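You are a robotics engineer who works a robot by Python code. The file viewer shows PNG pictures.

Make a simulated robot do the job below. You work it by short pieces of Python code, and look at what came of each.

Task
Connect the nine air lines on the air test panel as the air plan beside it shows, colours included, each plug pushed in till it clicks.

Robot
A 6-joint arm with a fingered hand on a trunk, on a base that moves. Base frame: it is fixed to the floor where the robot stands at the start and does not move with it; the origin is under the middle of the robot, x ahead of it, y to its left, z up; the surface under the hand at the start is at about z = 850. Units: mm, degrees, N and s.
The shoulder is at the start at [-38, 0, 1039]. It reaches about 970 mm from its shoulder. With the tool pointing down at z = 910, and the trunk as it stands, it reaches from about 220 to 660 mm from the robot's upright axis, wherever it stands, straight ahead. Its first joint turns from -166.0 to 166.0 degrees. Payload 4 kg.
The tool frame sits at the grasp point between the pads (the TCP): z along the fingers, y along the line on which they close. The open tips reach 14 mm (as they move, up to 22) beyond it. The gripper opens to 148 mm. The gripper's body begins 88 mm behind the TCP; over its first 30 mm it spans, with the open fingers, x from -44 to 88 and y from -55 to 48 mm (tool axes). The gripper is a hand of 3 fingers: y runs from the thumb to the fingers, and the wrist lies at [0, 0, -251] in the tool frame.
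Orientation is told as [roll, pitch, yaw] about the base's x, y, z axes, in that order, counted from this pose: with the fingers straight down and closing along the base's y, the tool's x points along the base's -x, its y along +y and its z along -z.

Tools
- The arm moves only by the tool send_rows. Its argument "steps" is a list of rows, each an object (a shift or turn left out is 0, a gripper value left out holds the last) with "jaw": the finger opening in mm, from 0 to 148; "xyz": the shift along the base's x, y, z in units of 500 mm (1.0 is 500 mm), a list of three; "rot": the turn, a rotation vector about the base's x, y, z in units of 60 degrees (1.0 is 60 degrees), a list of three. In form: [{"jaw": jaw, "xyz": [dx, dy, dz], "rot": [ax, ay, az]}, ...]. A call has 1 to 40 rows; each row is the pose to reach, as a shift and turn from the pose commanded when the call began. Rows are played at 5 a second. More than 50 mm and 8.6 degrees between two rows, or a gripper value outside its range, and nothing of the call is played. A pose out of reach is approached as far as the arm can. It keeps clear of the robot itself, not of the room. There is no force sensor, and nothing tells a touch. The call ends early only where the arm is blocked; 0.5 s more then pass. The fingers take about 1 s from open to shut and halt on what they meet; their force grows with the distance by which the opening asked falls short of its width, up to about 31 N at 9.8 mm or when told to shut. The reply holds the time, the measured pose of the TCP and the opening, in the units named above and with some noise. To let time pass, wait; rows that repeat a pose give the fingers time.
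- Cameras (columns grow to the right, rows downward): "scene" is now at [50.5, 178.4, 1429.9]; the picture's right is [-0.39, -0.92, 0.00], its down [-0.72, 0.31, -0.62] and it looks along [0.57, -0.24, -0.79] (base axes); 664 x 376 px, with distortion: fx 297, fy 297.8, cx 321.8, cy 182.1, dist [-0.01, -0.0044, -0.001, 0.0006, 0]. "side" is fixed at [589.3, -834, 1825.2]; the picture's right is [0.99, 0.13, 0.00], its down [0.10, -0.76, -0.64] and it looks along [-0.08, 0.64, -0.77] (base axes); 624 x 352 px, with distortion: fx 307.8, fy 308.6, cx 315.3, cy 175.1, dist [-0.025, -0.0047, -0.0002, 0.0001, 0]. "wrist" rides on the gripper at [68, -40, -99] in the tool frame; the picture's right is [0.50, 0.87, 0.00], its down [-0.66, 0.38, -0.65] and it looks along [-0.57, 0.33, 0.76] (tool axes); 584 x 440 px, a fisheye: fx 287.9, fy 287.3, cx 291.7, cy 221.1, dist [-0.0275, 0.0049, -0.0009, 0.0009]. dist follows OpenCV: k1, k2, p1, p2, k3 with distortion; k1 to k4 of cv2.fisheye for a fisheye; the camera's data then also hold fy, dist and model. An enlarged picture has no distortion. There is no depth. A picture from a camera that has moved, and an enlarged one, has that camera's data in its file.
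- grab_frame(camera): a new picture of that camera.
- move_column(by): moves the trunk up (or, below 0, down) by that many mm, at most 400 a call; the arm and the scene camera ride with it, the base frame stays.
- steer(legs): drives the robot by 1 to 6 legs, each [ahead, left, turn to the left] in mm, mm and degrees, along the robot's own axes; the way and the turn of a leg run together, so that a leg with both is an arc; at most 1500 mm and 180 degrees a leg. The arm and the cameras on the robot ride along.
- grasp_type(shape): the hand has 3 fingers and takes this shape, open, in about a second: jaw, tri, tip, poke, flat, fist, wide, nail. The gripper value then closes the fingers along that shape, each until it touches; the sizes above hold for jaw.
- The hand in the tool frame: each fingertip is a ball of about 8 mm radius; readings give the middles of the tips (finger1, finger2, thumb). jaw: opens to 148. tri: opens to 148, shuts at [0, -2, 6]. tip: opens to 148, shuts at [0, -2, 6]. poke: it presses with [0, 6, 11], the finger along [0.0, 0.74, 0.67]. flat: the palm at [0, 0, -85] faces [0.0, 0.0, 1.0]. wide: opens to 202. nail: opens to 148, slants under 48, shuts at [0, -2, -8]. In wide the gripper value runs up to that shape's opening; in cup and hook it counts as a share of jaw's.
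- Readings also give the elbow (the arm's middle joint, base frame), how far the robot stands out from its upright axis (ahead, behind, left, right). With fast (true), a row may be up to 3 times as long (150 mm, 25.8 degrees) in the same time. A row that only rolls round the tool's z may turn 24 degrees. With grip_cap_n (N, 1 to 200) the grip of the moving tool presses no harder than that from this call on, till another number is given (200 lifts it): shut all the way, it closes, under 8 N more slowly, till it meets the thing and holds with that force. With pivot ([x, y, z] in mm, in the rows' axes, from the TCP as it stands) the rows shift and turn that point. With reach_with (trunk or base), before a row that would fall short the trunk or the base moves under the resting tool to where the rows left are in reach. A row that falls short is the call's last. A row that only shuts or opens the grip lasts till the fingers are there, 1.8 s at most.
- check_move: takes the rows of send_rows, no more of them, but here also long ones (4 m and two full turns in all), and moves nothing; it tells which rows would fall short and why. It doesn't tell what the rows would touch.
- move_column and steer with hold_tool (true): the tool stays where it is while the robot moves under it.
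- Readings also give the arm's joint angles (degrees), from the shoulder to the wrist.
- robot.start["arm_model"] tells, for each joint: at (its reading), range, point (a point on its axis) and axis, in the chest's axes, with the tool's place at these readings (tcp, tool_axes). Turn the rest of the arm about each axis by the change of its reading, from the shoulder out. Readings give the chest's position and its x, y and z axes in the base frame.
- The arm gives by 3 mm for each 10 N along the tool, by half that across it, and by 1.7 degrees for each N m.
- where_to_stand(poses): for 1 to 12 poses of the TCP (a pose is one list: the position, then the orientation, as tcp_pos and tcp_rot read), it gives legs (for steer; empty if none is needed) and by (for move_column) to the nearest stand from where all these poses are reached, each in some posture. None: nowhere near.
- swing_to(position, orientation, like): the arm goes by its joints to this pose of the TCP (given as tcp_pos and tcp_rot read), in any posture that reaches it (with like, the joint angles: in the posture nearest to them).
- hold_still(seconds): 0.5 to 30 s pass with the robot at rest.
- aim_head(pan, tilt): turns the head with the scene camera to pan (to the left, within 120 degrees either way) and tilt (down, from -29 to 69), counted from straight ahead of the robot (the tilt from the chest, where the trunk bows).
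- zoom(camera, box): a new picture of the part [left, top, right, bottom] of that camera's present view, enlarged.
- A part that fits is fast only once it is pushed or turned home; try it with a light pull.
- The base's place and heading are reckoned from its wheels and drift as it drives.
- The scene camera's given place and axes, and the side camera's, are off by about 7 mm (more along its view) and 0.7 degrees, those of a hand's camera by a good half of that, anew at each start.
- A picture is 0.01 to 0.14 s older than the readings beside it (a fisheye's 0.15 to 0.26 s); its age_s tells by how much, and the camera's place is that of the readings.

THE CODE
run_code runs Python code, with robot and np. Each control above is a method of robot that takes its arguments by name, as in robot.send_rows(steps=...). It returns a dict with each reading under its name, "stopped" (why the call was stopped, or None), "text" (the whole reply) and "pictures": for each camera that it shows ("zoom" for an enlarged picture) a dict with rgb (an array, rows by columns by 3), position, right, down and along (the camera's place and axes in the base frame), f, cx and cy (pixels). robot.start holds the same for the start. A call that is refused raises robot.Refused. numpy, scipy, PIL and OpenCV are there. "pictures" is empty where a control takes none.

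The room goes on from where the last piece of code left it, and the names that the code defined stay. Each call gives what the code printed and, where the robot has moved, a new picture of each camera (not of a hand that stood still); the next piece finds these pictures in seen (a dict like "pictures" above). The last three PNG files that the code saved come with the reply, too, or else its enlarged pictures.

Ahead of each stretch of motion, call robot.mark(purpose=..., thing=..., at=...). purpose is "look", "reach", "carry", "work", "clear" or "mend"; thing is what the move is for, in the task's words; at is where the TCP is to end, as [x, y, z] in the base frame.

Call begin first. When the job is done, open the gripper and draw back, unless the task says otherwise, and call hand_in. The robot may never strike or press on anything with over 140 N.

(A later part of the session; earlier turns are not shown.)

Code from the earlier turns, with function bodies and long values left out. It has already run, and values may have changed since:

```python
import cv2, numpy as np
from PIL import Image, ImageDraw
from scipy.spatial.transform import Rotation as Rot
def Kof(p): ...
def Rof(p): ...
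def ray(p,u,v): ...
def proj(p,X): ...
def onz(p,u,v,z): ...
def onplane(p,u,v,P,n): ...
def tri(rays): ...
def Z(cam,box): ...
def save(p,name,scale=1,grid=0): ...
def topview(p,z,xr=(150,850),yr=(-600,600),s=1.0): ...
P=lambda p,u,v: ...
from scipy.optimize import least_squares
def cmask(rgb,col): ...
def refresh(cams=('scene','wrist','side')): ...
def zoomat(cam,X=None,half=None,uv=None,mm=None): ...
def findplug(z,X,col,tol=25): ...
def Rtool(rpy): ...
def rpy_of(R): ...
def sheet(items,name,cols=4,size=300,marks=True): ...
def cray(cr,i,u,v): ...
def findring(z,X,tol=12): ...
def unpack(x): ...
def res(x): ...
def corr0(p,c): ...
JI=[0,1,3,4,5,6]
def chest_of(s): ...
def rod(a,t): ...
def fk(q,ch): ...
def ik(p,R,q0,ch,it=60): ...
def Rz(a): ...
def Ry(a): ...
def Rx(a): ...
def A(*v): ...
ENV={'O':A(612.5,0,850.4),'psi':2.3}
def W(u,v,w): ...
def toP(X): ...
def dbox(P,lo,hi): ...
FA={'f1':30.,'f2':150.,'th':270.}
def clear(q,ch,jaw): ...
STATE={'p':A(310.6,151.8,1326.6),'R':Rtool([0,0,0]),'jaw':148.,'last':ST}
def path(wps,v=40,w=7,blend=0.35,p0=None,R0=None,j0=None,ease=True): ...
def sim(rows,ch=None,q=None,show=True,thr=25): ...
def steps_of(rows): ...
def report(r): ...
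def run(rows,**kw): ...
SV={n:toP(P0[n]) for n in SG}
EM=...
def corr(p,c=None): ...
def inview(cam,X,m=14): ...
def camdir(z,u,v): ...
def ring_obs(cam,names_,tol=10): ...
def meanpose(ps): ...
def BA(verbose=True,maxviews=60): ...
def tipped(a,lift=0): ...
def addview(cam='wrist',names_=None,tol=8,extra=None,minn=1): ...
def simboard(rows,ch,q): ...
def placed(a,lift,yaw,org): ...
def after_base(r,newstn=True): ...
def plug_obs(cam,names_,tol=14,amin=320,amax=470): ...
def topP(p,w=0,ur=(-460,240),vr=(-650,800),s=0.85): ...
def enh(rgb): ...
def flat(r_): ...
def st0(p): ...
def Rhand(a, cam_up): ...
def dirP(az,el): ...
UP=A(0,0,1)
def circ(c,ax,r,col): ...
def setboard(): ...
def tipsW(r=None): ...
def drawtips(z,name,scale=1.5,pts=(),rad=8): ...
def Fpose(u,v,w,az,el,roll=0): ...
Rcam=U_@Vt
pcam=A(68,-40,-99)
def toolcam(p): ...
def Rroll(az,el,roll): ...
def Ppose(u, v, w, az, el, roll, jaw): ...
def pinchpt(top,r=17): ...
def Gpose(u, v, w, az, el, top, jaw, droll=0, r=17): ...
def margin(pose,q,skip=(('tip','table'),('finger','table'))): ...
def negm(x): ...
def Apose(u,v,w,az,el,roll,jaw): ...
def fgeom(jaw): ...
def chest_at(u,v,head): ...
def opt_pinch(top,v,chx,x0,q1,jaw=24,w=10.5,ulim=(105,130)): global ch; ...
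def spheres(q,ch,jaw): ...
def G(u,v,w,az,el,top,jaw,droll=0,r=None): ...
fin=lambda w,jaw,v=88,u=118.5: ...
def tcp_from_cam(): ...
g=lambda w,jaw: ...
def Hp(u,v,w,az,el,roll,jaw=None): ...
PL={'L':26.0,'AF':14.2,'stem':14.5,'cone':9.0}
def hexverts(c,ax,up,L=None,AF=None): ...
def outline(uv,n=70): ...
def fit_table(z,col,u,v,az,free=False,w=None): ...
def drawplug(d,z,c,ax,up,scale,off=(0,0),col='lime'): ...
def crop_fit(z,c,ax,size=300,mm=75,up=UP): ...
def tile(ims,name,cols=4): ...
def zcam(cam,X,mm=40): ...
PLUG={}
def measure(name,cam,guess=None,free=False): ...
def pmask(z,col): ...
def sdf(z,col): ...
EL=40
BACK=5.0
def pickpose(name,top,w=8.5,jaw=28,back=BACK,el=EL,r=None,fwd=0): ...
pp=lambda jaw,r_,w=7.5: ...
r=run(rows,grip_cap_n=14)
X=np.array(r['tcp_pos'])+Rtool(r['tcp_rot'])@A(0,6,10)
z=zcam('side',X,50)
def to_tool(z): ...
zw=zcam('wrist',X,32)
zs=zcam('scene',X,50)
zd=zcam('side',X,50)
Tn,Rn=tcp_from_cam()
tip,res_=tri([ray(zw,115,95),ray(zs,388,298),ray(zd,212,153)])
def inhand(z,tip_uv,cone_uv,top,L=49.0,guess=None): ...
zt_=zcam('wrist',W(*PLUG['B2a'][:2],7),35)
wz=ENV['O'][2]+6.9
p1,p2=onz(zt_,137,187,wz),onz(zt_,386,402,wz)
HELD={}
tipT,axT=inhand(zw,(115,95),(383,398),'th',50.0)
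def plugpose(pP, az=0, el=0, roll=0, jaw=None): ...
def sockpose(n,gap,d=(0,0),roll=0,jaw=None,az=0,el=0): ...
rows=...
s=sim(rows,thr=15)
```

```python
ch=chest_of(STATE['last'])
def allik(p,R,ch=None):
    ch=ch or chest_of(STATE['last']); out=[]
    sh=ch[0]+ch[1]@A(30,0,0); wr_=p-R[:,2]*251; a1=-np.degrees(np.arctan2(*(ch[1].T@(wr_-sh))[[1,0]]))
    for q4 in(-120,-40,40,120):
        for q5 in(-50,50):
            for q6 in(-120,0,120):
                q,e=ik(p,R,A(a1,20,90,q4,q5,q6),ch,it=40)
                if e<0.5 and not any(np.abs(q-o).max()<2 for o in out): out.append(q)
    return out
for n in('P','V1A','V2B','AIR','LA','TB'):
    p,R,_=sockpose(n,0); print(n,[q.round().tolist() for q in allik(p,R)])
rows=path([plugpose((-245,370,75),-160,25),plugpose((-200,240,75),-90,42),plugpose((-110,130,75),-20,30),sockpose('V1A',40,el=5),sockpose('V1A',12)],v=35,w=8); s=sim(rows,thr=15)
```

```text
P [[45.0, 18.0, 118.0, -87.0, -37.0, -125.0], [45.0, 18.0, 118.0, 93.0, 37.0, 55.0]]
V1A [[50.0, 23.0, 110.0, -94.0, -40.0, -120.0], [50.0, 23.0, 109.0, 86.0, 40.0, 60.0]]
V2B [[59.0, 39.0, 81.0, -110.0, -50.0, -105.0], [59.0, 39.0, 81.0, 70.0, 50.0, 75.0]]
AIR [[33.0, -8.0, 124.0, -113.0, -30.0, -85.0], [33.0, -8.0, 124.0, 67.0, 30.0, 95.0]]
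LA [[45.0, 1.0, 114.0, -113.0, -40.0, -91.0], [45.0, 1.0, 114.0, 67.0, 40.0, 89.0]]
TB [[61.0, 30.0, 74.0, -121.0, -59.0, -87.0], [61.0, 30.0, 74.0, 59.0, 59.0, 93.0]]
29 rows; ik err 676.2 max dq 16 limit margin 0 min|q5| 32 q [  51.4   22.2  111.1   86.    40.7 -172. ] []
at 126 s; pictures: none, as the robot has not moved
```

```python
from scipy.interpolate import PchipInterpolator
def qnow(): return np.array(STATE['last']['joint angles'])[JI]
def jpath(keys,v=38,w=7.5,dqm=10,q0=None,ease=(True,True),ch=None,j0=None):
    # keys: list of (q, jaw); smooth joint-space path from the present commanded pose
    ch=ch or chest_of(STATE['last']); q0=ik(STATE['p'],STATE['R'],qnow(),ch)[0] if q0 is None else q0
    Q=np.array([q0]+[k[0] for k in keys]); J=[STATE['jaw'] if j0 is None else j0]
    for k in keys: J.append(J[-1] if k[1] is None else k[1])
    t=np.r_[0,np.cumsum(np.linalg.norm(np.diff(Q,axis=0)*A(2,2,1.5,.5,.7,.4),axis=1)+1e-3)]; sp=PchipInterpolator(t,Q); s=np.linspace(0,t[-1],160); Qs=sp(s); Js=np.interp(s,t,J)
    F=[fk(q,ch)[:2] for q in Qs]; X=np.array([f[0] for f in F]); RR=Rot.from_matrix([f[1] for f in F])
    c=np.maximum.reduce([np.linalg.norm(np.diff(X,axis=0),axis=1)/v,np.degrees((RR[1:]*RR[:-1].inv()).magnitude())/w,np.abs(np.diff(Qs,axis=0)).max(1)/dqm,np.abs(np.diff(Js))/12])
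    c=np.r_[0,np.cumsum(c)]; N=max(1,int(np.ceil(c[-1]+0.5*sum(ease)))); inc=np.ones(N)
    if N>=3:
        if ease[0]: inc[0]=.5
        if ease[1]: inc[-1]=.5
    si=np.interp(np.cumsum(inc)/inc.sum()*c[-1],c,s); qs=sp(si)
    return [fk(q,ch)[:2]+(float(np.interp(x,t,J)),) for q,x in zip(qs,si)],qs
def key(pose,near,ch=None):
    sols=allik(pose[0],pose[1],ch); near=np.array(near,float)
    if not sols: raise RuntimeError('no ik')
    q=min(sols,key=lambda q:np.abs(q[3:]-near[-3:]).sum()); return (q,pose[2] if len(pose)>2 else None)
def jcheck(rows,qs,thr=15,ch=None,held=True):
    ch=ch or chest_of(STATE['last']); best={}
    for i,(q,row) in enumerate(zip(qs,rows)):
        for k,d in clear(q,ch,row[2]).items():
            if k not in best or d<best[k][0]: best[k]=(d,i)
    low=sorted([(round(v[0]),k[0]+'-'+k[1],v[1]) for k,v in best.items() if v[0]<thr])
    tp=np.array([toP(r[0]) for r in rows]); print(len(rows),'rows, end q',qs[-1].round(),'low',low[:6],'w range',tp[:,2].min().round(),tp[:,2].max().round(),'u max',tp[:,0].max().round(),'u min',tp[:,0].min().round())
    return low
k1=key(plugpose((-225,330,95),-125),(-40,70,-40)); k2=key(plugpose((-150,170,100),-75),(-85,25,-85)); k3=key(sockpose('V1A',55,(0,8)),(-90,-40,-120))
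print(k1[0],k2[0],k3[0])
rows,qs=jpath([k1,k2,k3],ease=(True,False)); jcheck(rows,qs)
rows+=path([sockpose('V1A',10)],p0=rows[-1][0],R0=rows[-1][1],v=15)
print(robot.check_move(steps=steps_of(rows))['text'])
```

```text
[-10.2  11.2 119.3 -32.9  78.  -27.7] [ 10.9  -0.8 137.  -77.9  39.4 -51.1] [  56.1   19.3  115.9  -95.2  -44.1 -124.1]
26 rows, end q [  56.   19.  116.  -95.  -44. -124.] low [] w range 59.0 118.0 u max -91.0 u min -216.0
would fall short: row 26 (row 26: joint 6 at its end (1 is at the shoulder); short by 22.0 mm and 317.0 degrees; another posture of the arm reaches the last pose; with reach_with the robot looks for a place from which the rows are in reach)
fingertips at the last pose, as now bent (base frame): [[565.0, 64.0, 930.0], [566.0, 86.0, 931.0], [569.0, 75.0, 939.0]]
at 126 s; pictures: scene, wrist, side
```

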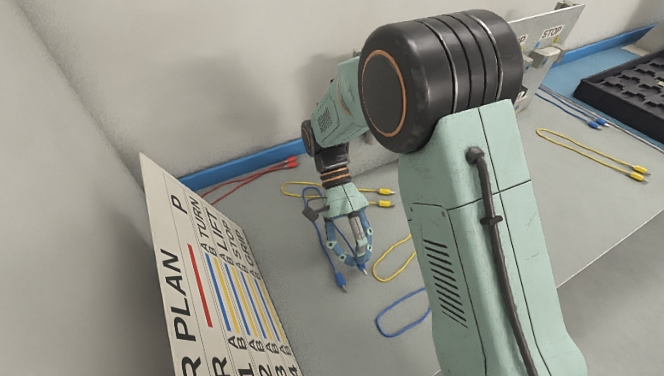

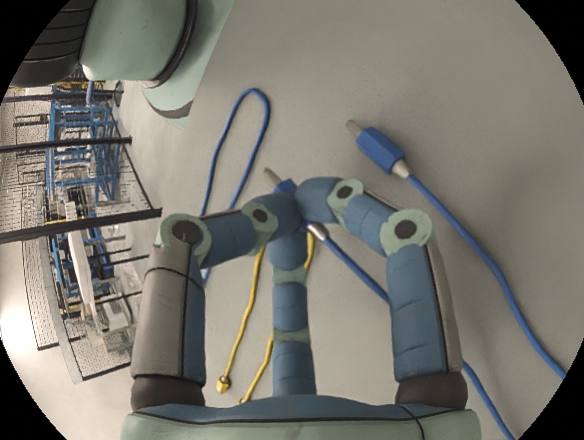

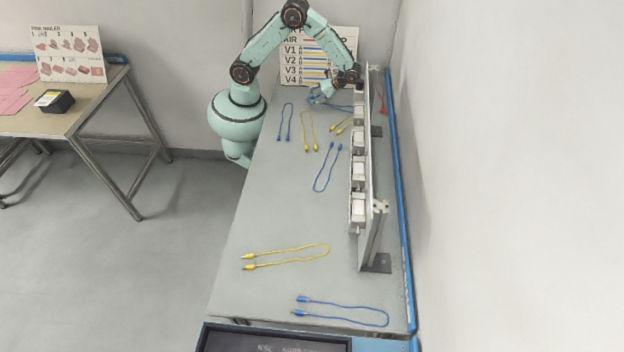

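```python
def swingsim(q0,q1,jaw=8,show=True):
    ch=chest_of(STATE['last']); qs=np.linspace(q0,q1,16); rows=[fk(q,ch)[:2]+(jaw,) for q in qs]
    low=jcheck(rows,qs)
    if show: print(np.array([toP(r[0]) for r in rows[::3]]).round().tolist())
    return low
k3p=sockpose('V1A',50,(0,12)); k3=key(k3p,(-90,-40,-120))
swingsim(qnow(),k3[0]); swingsim(k1[0],k3[0])
```

```text
16 rows, end q [  56.   19.  115.  -96.  -44. -123.] low [(-17, 'tip-table', 4), (-6, 'finger-table', 4), (1, 'drum-reg', 3)] w range 0.0 94.0 u max -45.0 u min -196.0
[[-196.0, 423.0, 56.0], [-144.0, 264.0, 4.0], [-92.0, 126.0, 8.0], [-54.0, 46.0, 40.0], [-47.0, 33.0, 72.0], [-86.0, 75.0, 94.0]]
16 rows, end q [  56.   19.  115.  -96.  -44. -123.] low [(11, 'finger-manif', 10), (11, 'tip-manif', 10)] w range 56.0 103.0 u max -29.0 u min -204.0
[[-204.0, 359.0, 103.0], [-121.0, 267.0, 66.0], [-59.0, 183.0, 56.0], [-30.0, 119.0, 63.0], [-39.0, 83.0, 76.0], [-86.0, 75.0, 94.0]]
at 126 s; pictures: none, as the robot has not moved
```

```python
def seven(q): return [float(q[0]),float(q[1]),0.0,float(q[2]),float(q[3]),float(q[4]),float(q[5])]
def swing(p,R,q):
    r=robot.swing_to(position=[float(x) for x in p],orientation=[float(x) for x in rpy_of(R)],like=seven(q))
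    if r['stopped']: print(r['text']); STATE.update(p=np.array(r['tcp_pos']),R=Rtool(r['tcp_rot'])); report(r); raise RuntimeError('swing stopped')
    STATE.update(p=p,R=R); report(r); print(' q',r['joint angles']); return r
def jrun(rows,qs,tail=(),band=22,**kw):
    s=np.sign(qs[:,4]); q5=qnow()[4]
    if np.all(s==np.sign(q5)): return run(list(rows)+list(tail),**kw)
    i=int(np.argmax(s!=np.sign(q5))); a=i-1; b=i
    while a>=0 and abs(qs[a,4])<band: a-=1
    while b<len(qs)-1 and abs(qs[b,4])<band: b+=1
    if a>=0: run(rows[:a+1],**kw)
    r=swing(rows[b][0],rows[b][1],qs[b])
    rest=list(rows[b+1:])+list(tail)
    return run(rest,**kw) if rest else r
k1=key(plugpose((-225,330,85),-125),(-40,70,-40)); k2=key(plugpose((-150,180,95),-72),(-85,25,-85))
rows,qs=jpath([k1,k2,k3],ease=(True,False)); jcheck(rows,qs); print(qs[:,4].round()); print(np.array([toP(r[0]) for r in rows[::3]]).round().tolist())
tail=path([sockpose('V1A',10)],p0=rows[-1][0],R0=rows[-1][1],v=15)
robot.mark(purpose='carry',thing='blue air line for V1 A',at=sockpose('V1A',0)[0].tolist())
r=jrun(rows,qs,tail); print(r['fingertips'],r['joint angles'])
def look3(n,mm=30):
    refresh(); X=W(*(SV[n]-A(10,0,0))); zw=zcam('wrist',X,mm); zs=zcam('scene',X,45); zd=zcam('side',X,45); return zw,zs,zd
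zw,zs,zd=look3('V1A',42); save(zw,'a.png',1.5); save(zs,'b.png'); save(zd,'c.png')
```

```text
27 rows, end q [  56.   19.  115.  -96.  -44. -123.] low [] w range 58.0 114.0 u max -86.0 u min -216.0
[ 89.  88.  87.  86.  85.  83.  81.  79.  76.  73.  69.  65.  60.  54.  48.  41.  32.  24.  17.   9.   1.  -7. -15. -22. -30. -37. -44.]
[[-202.0, 423.0, 58.0], [-215.0, 414.0, 73.0], [-213.0, 386.0, 86.0], [-197.0, 335.0, 99.0], [-176.0, 264.0, 112.0], [-163.0, 216.0, 106.0], [-140.0, 200.0, 80.0], [-117.0, 178.0, 69.0], [-93.0, 127.0, 78.0]]
t 130.1 stopped None tcp [456.5, 200.2, 941.4] [-40.2, 2.0, 30.6] err [1.5 1.2 2.4] [-0.   0.1  0.1] open 15.0
Traceback (most recent call last):
  File "code93", line 21, in <module>
    r=jrun(rows,qs,tail); print(r['fingertips'],r['joint angles'])
  File "code93", line 14, in jrun
    r=swing(rows[b][0],rows[b][1],qs[b])
  File "code93", line 4, in swing
    r=robot.swing_to(position=[float(x) for x in p],orientation=[float(x) for x in rpy_of(R)],like=seven(q))
Refused: it found no way there; nothing moved
at 130 s; pictures: scene, wrist, side
```

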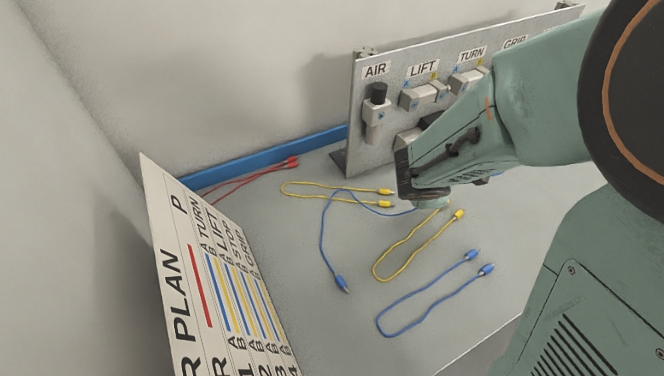

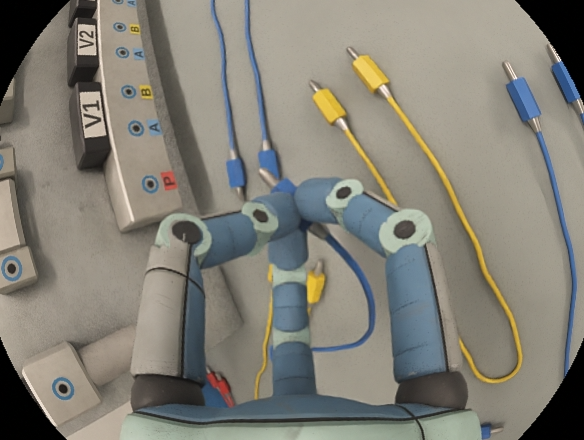

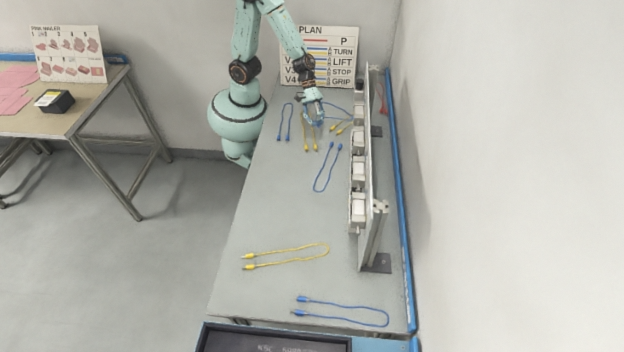

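```python
print(STATE['last']['joint angles'], ik(STATE['p'],STATE['R'],qnow(),chest_of(STATE['last']))[0])
for w_ in(8.4,6,4):
    rows,qs=jpath([k3],w=w_,ease=(False,False)); print(qs[:,4].round()); print(robot.check_move(steps=steps_of(rows))['text'].split('\n')[0])
rows,qs=jpath([k3],w=8.4,ease=(False,False))
print(robot.check_move(steps=steps_of([rows[-1]]))['text'].split('\n')[0])
```

```text
[17.1, -1.5, 0.0, 138.7, -84.3, 24.7, -60.3] [ 17.4  -1.1 139.  -86.   24.5 -58.5]
[ 16.   7.  -2. -10. -19. -27. -36. -44.]
every row is in reach
[ 18.  12.   5.  -1.  -7. -14. -20. -26. -32. -38. -44.]
every row is in reach
[ 20.  16.  11.   7.   3.  -2.  -6. -10. -15. -19. -23. -27. -32. -36. -40. -44.]
every row is in reach
would fall short: row 1 (row 1: joint 4 at its end (1 is at the shoulder); short by 96.0 mm and 41.0 degrees; another posture of the arm reaches the last pose; with reach_with the robot looks for a place from which the rows are in reach)
at 130 s; pictures: scene, wrist, side
```

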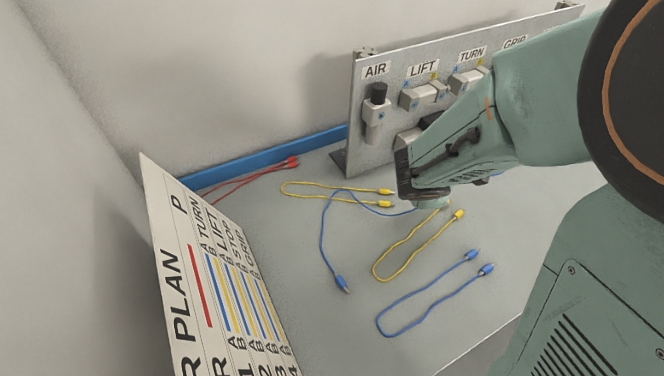

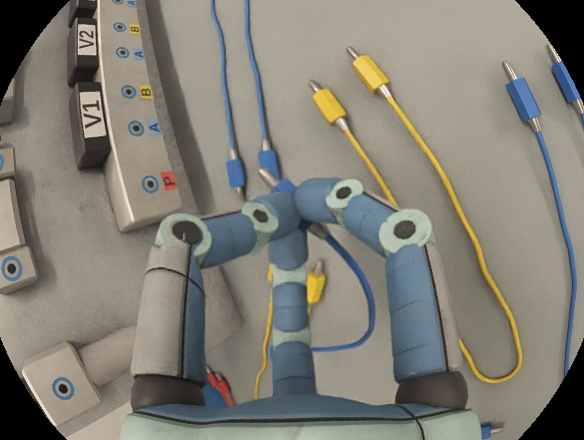

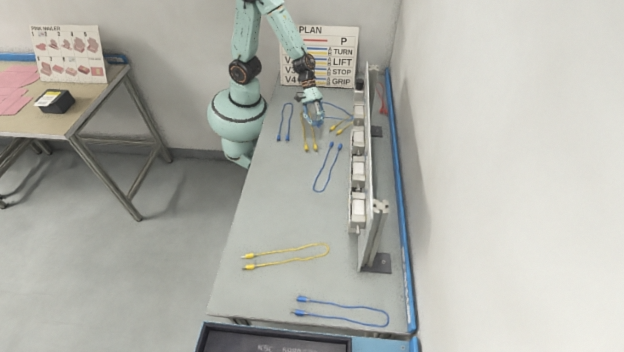

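```python
refresh(); addview('wrist'); addview('scene'); BA(); setboard()
k3=key(sockpose('V1A',50,(0,12)),(-90,-40,-120))
rows,qs=jpath([k3],w=8.3,ease=(False,False)); jcheck(rows,qs)
tail=path([sockpose('V1A',10)],p0=rows[-1][0],R0=rows[-1][1],v=15)
t=robot.check_move(steps=steps_of(rows+tail))['text'].split('\n')[0]; print(t)
if t.startswith('every'):
    r=run(rows+tail); print(r['fingertips'],r['joint angles'])
def look3(n,mm=30):
    refresh(); X=W(*(SV[n]-A(10,0,0))); zw=zcam('wrist',X,mm); zs=zcam('scene',X,45); zd=zcam('side',X,45); return zw,zs,zd
zw,zs,zd=look3('V1A',42); save(zw,'a.png',1.5); save(zs,'b.png'); save(zd,'c.png')
```

```text
wrist rings ['P', 'V1A', 'V1B', 'V2A']
scene rings ['AIR', 'LA', 'LB', 'TA']
cost 45.3 n 183 worst [('TL', 2, 2.8), ('Y4a', 2, 1.8), ('Y1b', 10, 1.5)] wrist [-1.83 -5.08 -8.95 -0.03  0.1   0.04] sta [612.15   2.3    2.65] oz 851.8 rows 73.0 213.3 last e [-0.19  0.05  0.05 -0.01 -0.06 -0.02]
8 rows, end q [  56.   19.  115.  -96.  -44. -123.] low [] w range 68.0 93.0 u max -76.0 u min -128.0
every row is in reach
t 132.9 stopped None tcp [565.1, 75.9, 933.5] [-45.9, 1.1, 91.6] err [2.  0.5 0.3] [ 0.  -0.   0.1] open 15.0
[[11.0, 1.5, 2.3], [-10.3, 1.8, 3.5], [0.3, -6.3, 1.0]] [51.0, 22.4, 0.0, 110.7, -94.3, -40.7, -120.6]
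at 133 s; pictures: scene, wrist, side, a.png, b.png, c.png
```

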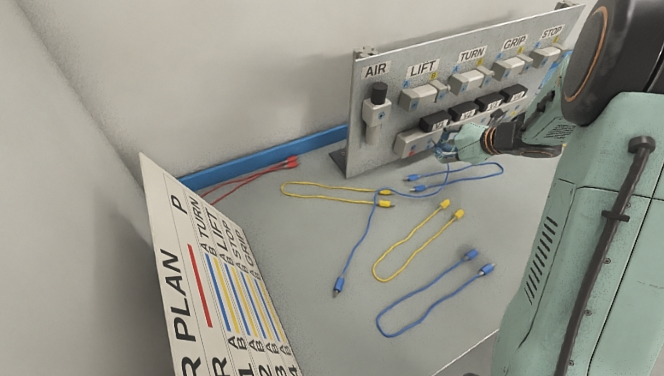

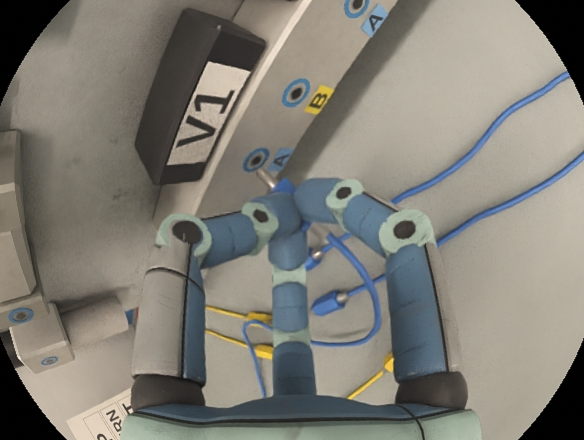

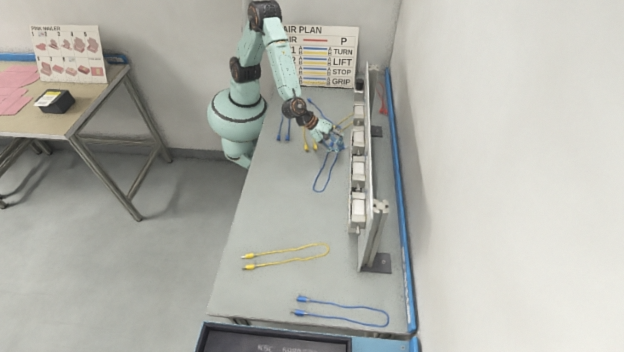

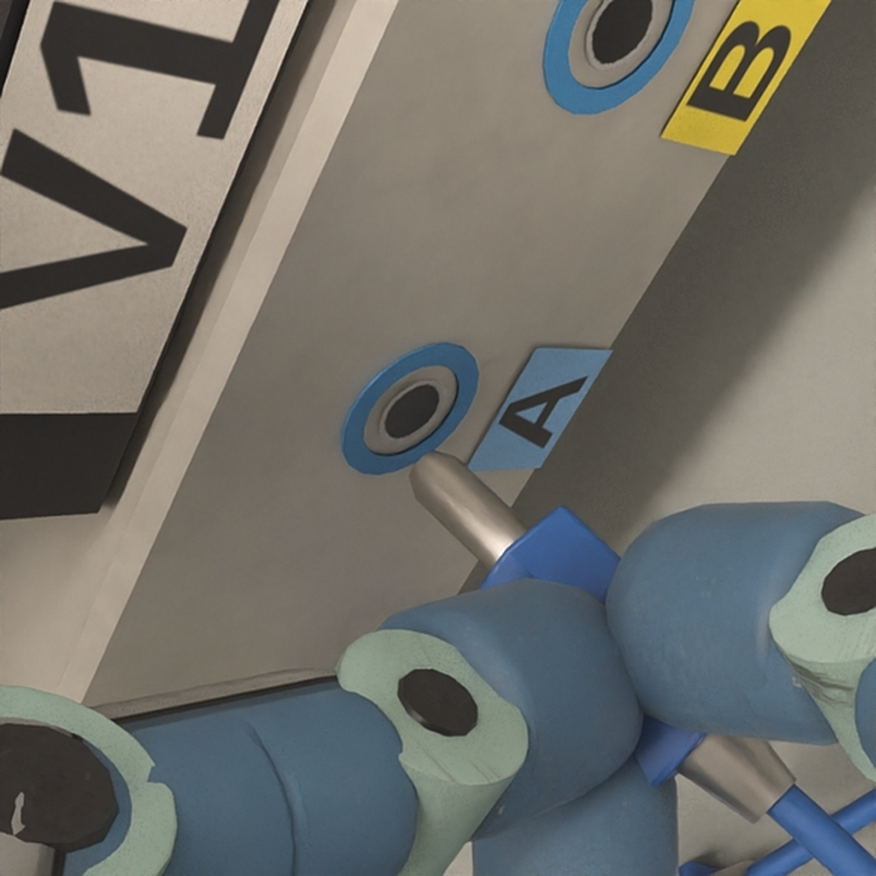

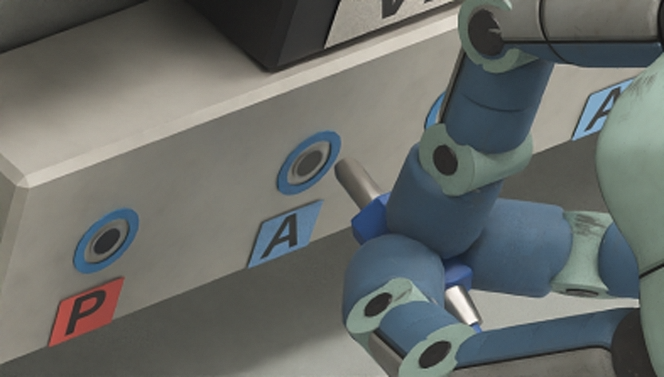

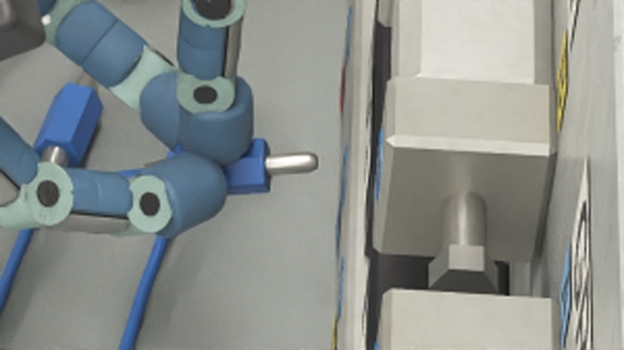

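```python
def anchor(z,n):
    # shift the camera so that its ray through the ring's centre passes through the model socket
    X=W(*SV[n]); f=findring(z,X,8)
    if f is None: print('no ring'); return z
    o,d=ray(z,*f[0]); q=dict(z); sft=(X-o)-d*((X-o)@d); q['position']=z['position']+sft; print(z['cam'],'ring shift',sft,'dia %.1f'%f[1]); return q
def tipmeas(n,zw,uvw,zs=None,uvs=None,zd=None,uvd=None):
    rs_=[ray(anchor(zw,n),*uvw)]
    if uvs: 
        r2=ray(anchor(zs,n),*uvs); X,e=tri([rs_[0],r2]); print(' wrist+scene',toP(X)-SV[n],e); best=X
    if uvd:
        X,e=tri([rs_[0],ray(zd,*uvd)]); print(' wrist+side',toP(X)-SV[n],e)
        if not uvs: best=X
    Tn,Rn=tcp_from_cam(); print(' model tip',toP(Tn+Rn@HELD['tip'])-SV[n],'cmd tip',toP(STATE['p']+STATE['R']@HELD['tip'])-SV[n])
    return toP(best)-SV[n]
d=tipmeas('V1A',zw,(424/1.5,464/1.5),zs,(342,163.5),zd,(318,162))
for L in (48.2,50): inhand(zw,(424/1.5,464/1.5),(781/1.5,800/1.5),'th',L)
for nm,z,uv in[('wrist',zw,(411/1.5,411/1.5)),('scene',zs,(309,163))]:
    zz_=anchor(z,'V1A'); print(nm,'hole',toP(onplane(zz_,*uv,ENV['O'],Rz(ENV['psi'])[:,0]))-SV['V1A'])
```

```text
wrist ring shift [-0.1  0.4  0.2] dia 17.5
scene ring shift [ 0.7  1.  -0.4] dia 18.1
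 wrist+scene [-8.9 -0.2  5.6] [0.4, 0.4]
 wrist+side [-8.3  0.7  4.5] [0.4, 0.4]
 model tip [-10.1  -0.9   0.9] cmd tip [-10.   0.   0.]
tip [  2.6 -23.6  23.2] cone [-1.3 19.1  1.1] pitch above tool z 62.7 yaw 4.7
tip [ -0.5 -22.6  28.5] cone [ 0.2 17.8 -0.9] pitch above tool z 53.9 yaw -0.8
wrist ring shift [-0.1  0.4  0.2] dia 17.5
wrist hole [-0.   0.4 -0.6]
scene ring shift [ 0.7  1.  -0.4] dia 18.1
scene hole [-0.  -0.3 -0.4]
at 133 s; pictures: none, as the robot has not moved
```

```python
tipT,axT=inhand(zw,(424/1.5,464/1.5),(781/1.5,800/1.5),'th',50.2); HELD.update(tip=tipT,ax=axT)
Tn,Rn=tcp_from_cam(); bias=A(-8.7,0.1,5.2)-(toP(STATE['p']+STATE['R']@HELD['tip'])-SV['V1A']); print('bias',bias)
def spose(n,gap,b=None,**k): 
    b=BIAS if b is None else b; return sockpose(n,gap+b[0],(-b[1],-b[2]),**k)
BIAS=bias
rows=path([spose('V1A',4.5,el=-2)],v=4,w=3); sim(rows,thr=12)
robot.mark(purpose='work',thing='blue air line into V1 A',at=spose('V1A',-14)[0].tolist())
r=run(rows); print(r['fingertips'])
def look3(n,mm=24,gap=14):
    refresh(); X=W(*(SV[n]-A(gap,0,0))); zw=zcam('wrist',W(*(SV[n]-A(22,0,0))),38); zs=zcam('scene',X,45); zd=zcam('side',X,45); return zw,zs,zd
zw,zs,zd=look3('V1A'); save(zw,'a.png',1.5); Image.fromarray(np.hstack([zs['rgb'][40:340,170:490],zd['rgb'][25:325,150:470]])).resize((1280,600),Image.LANCZOS).save('b.png')
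```

```text
tip [ -0.7 -22.5  28.9] cone [ 0.3 17.7 -1.1] pitch above tool z 53.3 yaw -1.2
bias [0.5 0.  0.8]
4 rows; ik err 0.0 max dq 5 limit margin 37 min|q5| 37 q [  48.6   21.8  106.7 -109.2  -36.7 -104.9] []
t 134.1 stopped None tcp [569.8, 75.2, 933.2] [-38.8, 1.6, 91.1] err [ 1.7 -0.5  0.7] [-0.  -0.1 -0.3] open 15.0
[[11.0, 1.5, 2.3], [-10.3, 1.8, 3.5], [0.3, -6.3, 1.0]]
at 134 s; pictures: scene, wrist, side, a.png, b.png
```

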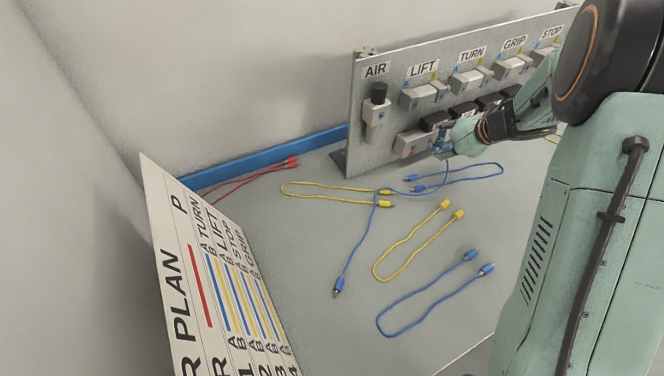

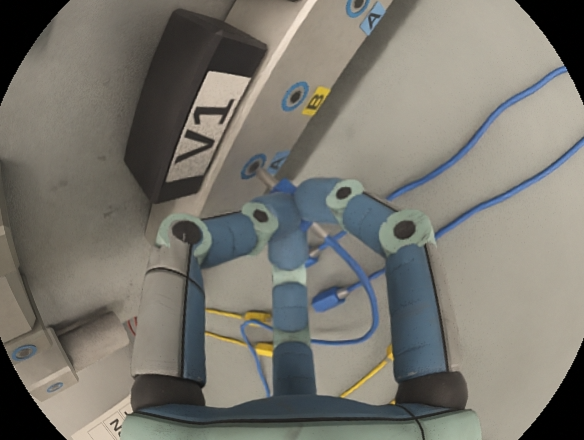

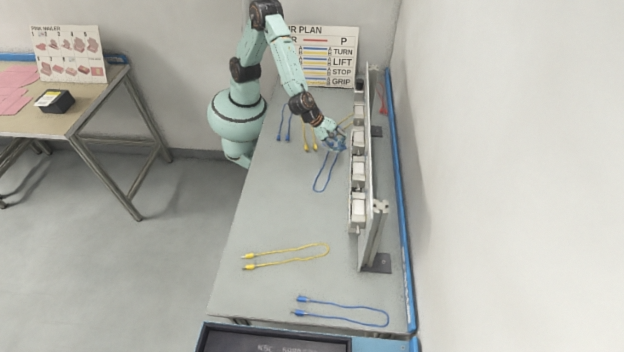

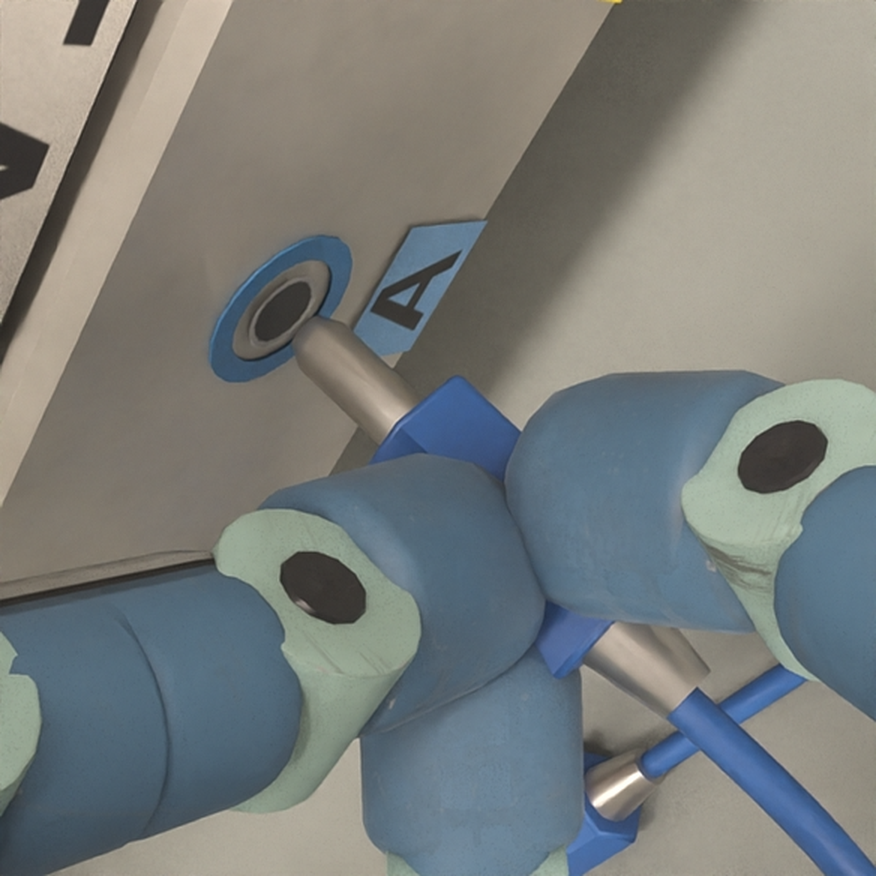

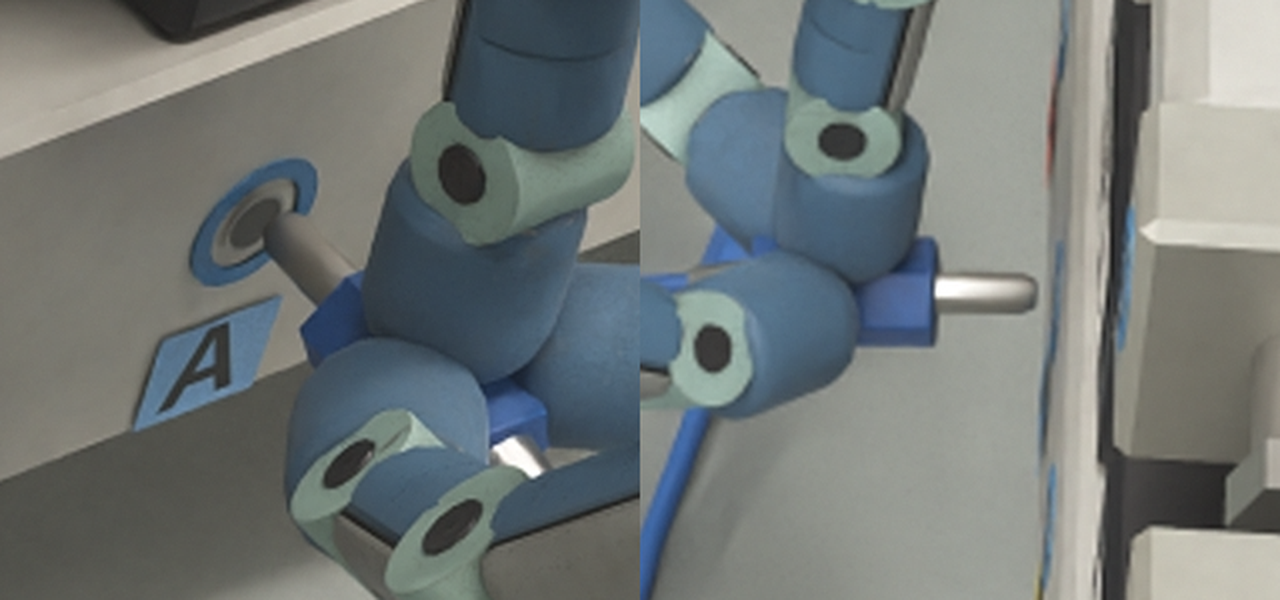

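```python
names=[n for n,v in globals().items() if callable(v) and getattr(v,'__module__',None)==globals().get('__name__')]
print(FA,EL,BACK)
zw,zs,zd=look3('V1A')
```

```text
{'f1': 30.0, 'f2': 150.0, 'th': 270.0} 40 5.0
at 134 s; pictures: 668_zoom.png, 669_zoom.png, 670_zoom.png
```

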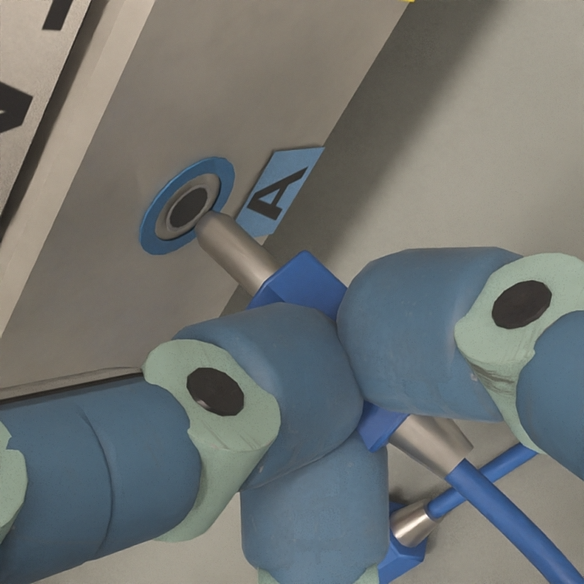

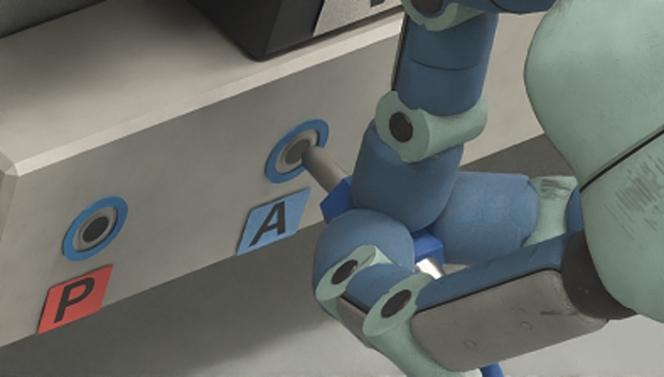

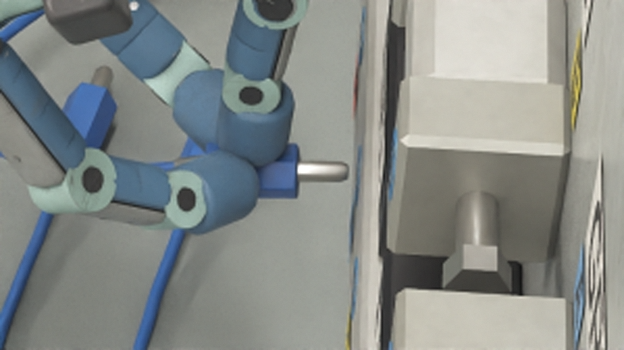

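```python
print(tipmeas('V1A',zw,(311/1.5,332/1.5),zs,(170+272/2,40+230/2),zd,(349,172)))
robot.mark(purpose='work',thing='blue plug into V1 A',at=spose('V1A',-15,el=-2)[0].tolist())
r=run(path([spose('V1A',-7,el=-2)],v=3))
zw,zs,zd=look3('V1A')
print(r['fingertips'])
```

```text
no ring
no ring
 wrist+scene [-4.2 -0.4  1.6] [0.3, 0.3]
 wrist+side [-3.4  0.8  0.5] [0.7, 0.7]
 model tip [-3.5  0.3  0.4] cmd tip [-5.  -0.  -0.8]
[-4.2 -0.4  1.6]
t 135.4 stopped None tcp [578.3, 77.2, 934.7] [-38.7, 1.6, 91.2] err [-1.3  1.   2.2] [-0.   0.  -0.2] open 14.7
[[10.8, 1.8, 4.5], [-10.2, 2.5, 3.9], [-0.6, -5.6, -0.4]]
at 135 s; pictures: scene, wrist, side, 675_zoom.png, 676_zoom.png, 677_zoom.png
```

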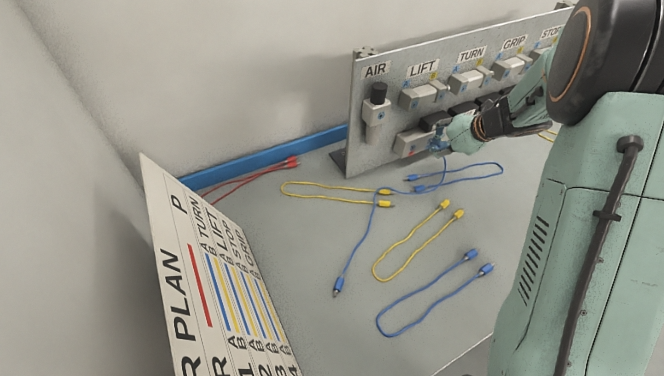

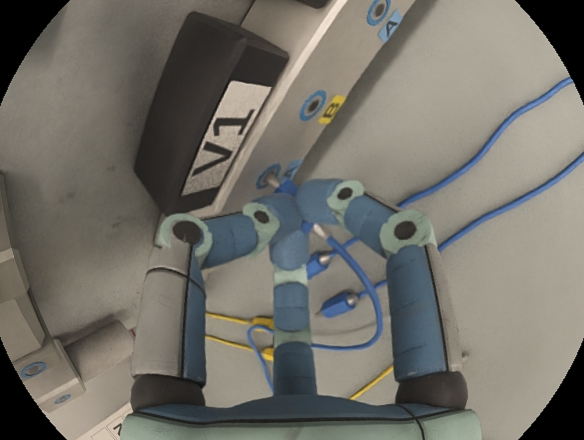

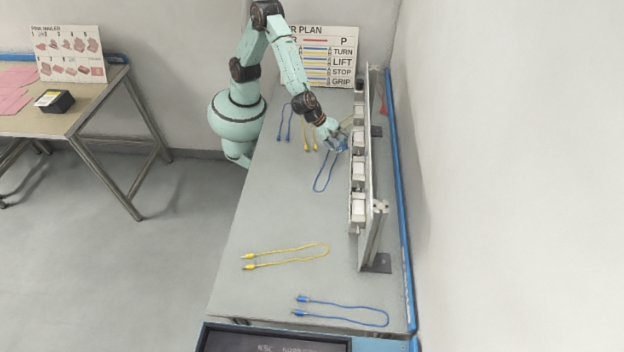

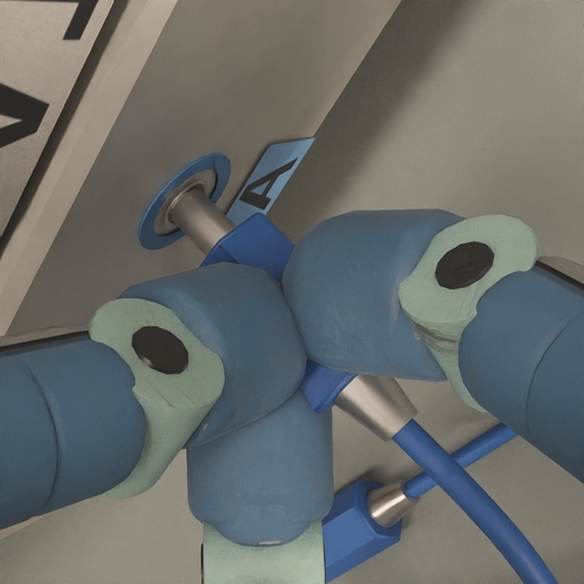

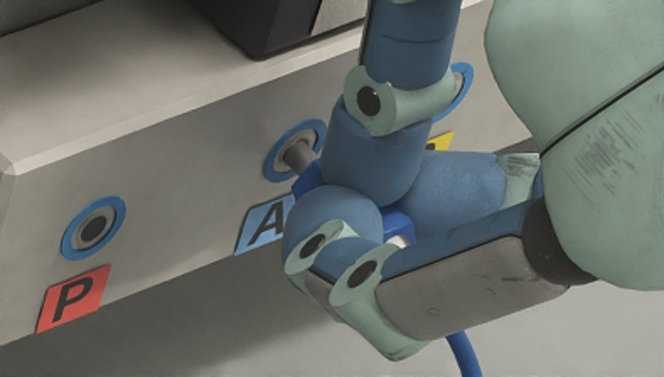

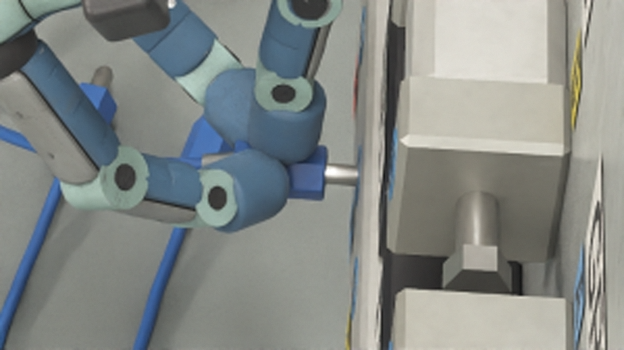

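```python
r=run(path([spose('V1A',-16.5,el=-2)],v=3))
zw,zs,zd=look3('V1A')
print(r['fingertips'])
```

```text
t 136.7 stopped None tcp [585.7, 76.1, 935.2] [-38.7, 1.6, 91.1] err [-3.4 -0.6  2.7] [-0.   0.  -0.3] open 15.2
[[11.5, 2.3, 3.8], [-9.7, 3.1, 3.9], [0.2, -5.4, -0.2]]
at 137 s; pictures: scene, wrist, side, 683_zoom.png, 684_zoom.png, 685_zoom.png
```

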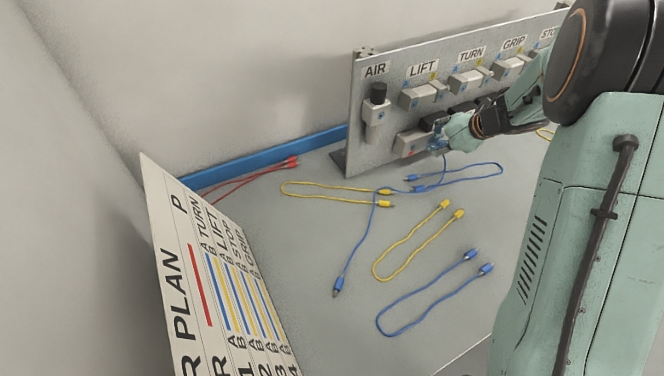

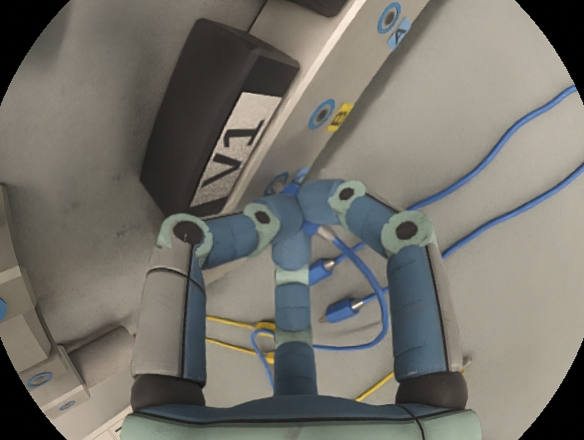

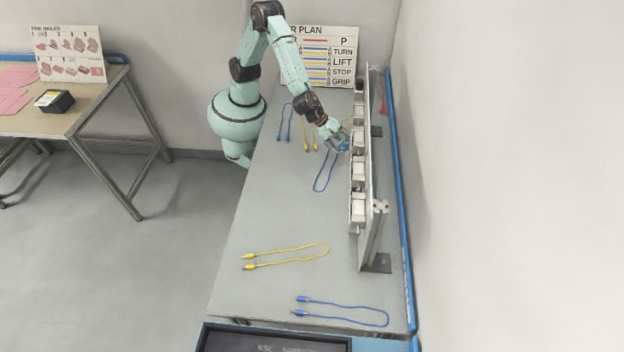

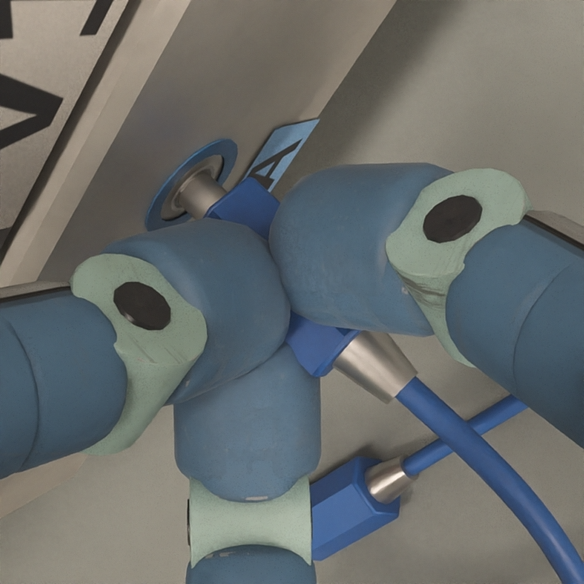

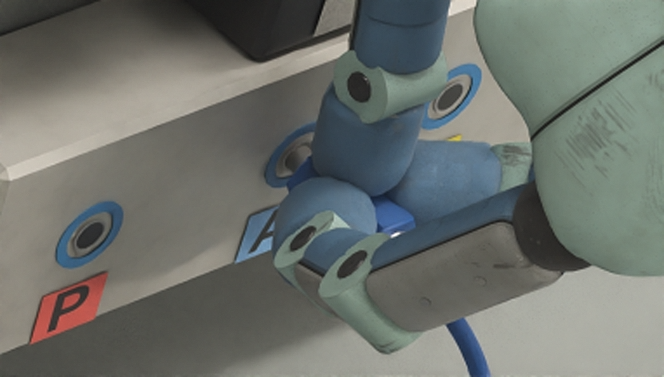

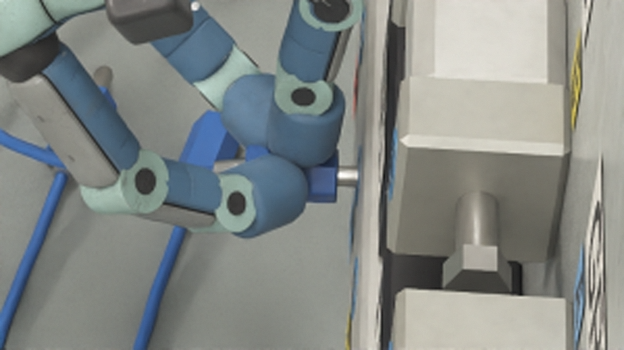

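```python
p,R,_=spose('V1A',-16.5,el=-2,b=BIAS+A(0,0,1.0))
r=run([(p,R,2.0),(p,R,2.0)],grip_cap_n=28)
print(r['fingertips'])
p,R,_=spose('V1A',-22,el=-2,b=BIAS+A(0,0,2.0))
r=run(path([(p,R,2.0)],v=3))
zw,zs,zd=look3('V1A')
print(r['fingertips'])
```

```text
t 137.5 stopped None tcp [584.8, 76.4, 934.9] [-38.7, 1.8, 91.0] err [-4.3 -0.3  3.4] [-0.2  0.  -0.4] open 15.2
[[11.5, 2.3, 3.8], [-9.7, 3.1, 3.9], [-0.1, -2.0, -2.2]]
t 138.4 stopped None tcp [587.0, 76.2, 933.8] [-38.6, 1.7, 91.1] err [-7.6 -0.7  3.3] [-0.1  0.1 -0.3] open 15.1
[[10.6, 4.4, 3.7], [-10.3, 3.6, 3.5], [-0.3, -0.6, -2.5]]
at 138 s; pictures: scene, wrist, side, 692_zoom.png, 693_zoom.png, 694_zoom.png
```

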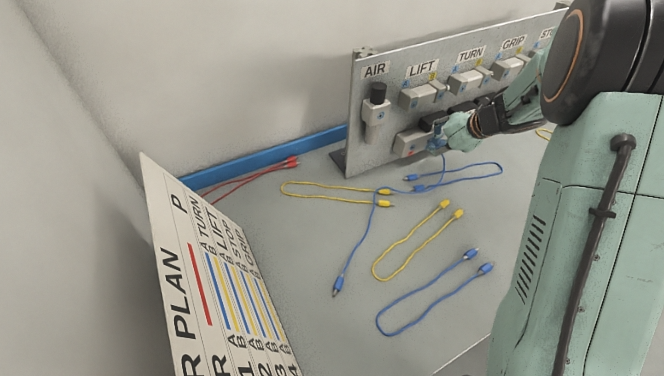

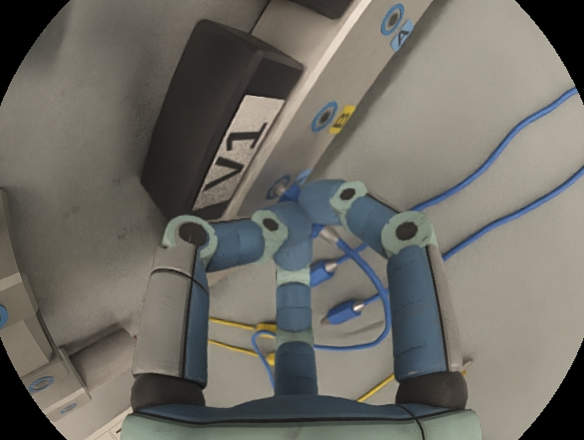

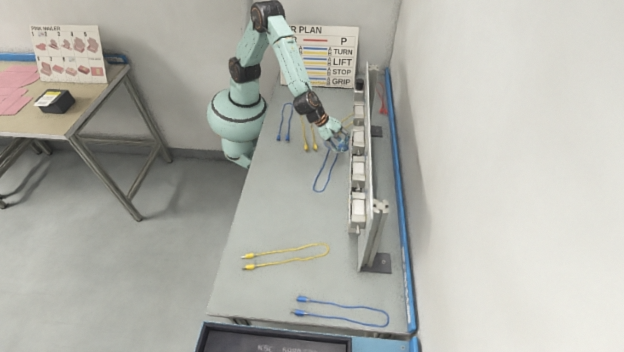

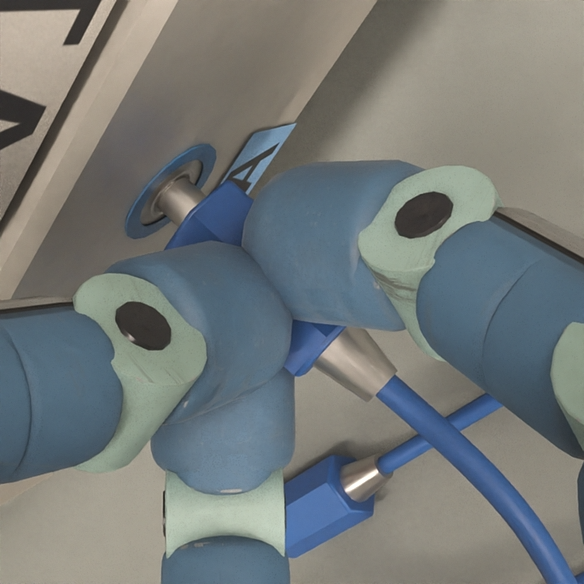

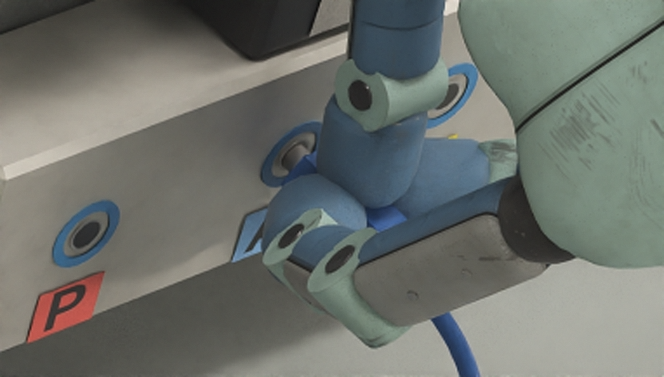

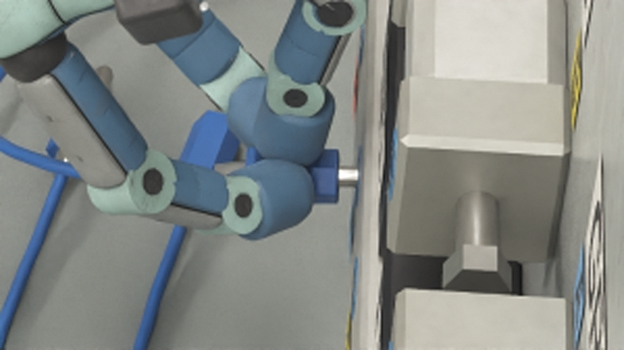

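```python
robot.mark(purpose='work',thing='light pull on the blue plug in V1 A',at=spose('V1A',-5,el=-2)[0].tolist())
r=run(path([spose('V1A',-12,el=-2,jaw=8),spose('V1A',-5,el=-2,jaw=8)],v=4),grip_cap_n=10)
zw,zs,zd=look3('V1A')
print(r['fingertips'])
```

```text
t 139.9 stopped None tcp [580.7, 77.4, 934.6] [-39.1, 1.7, 91.3] err [3.1 1.2 2.1] [-0.1 -0.4 -0.1] open 14.7
[[12.3, 0.6, 3.8], [-11.0, 1.7, 3.8], [0.6, -7.2, -0.7]]
at 140 s; pictures: scene, wrist, side, 700_zoom.png, 701_zoom.png, 702_zoom.png
```

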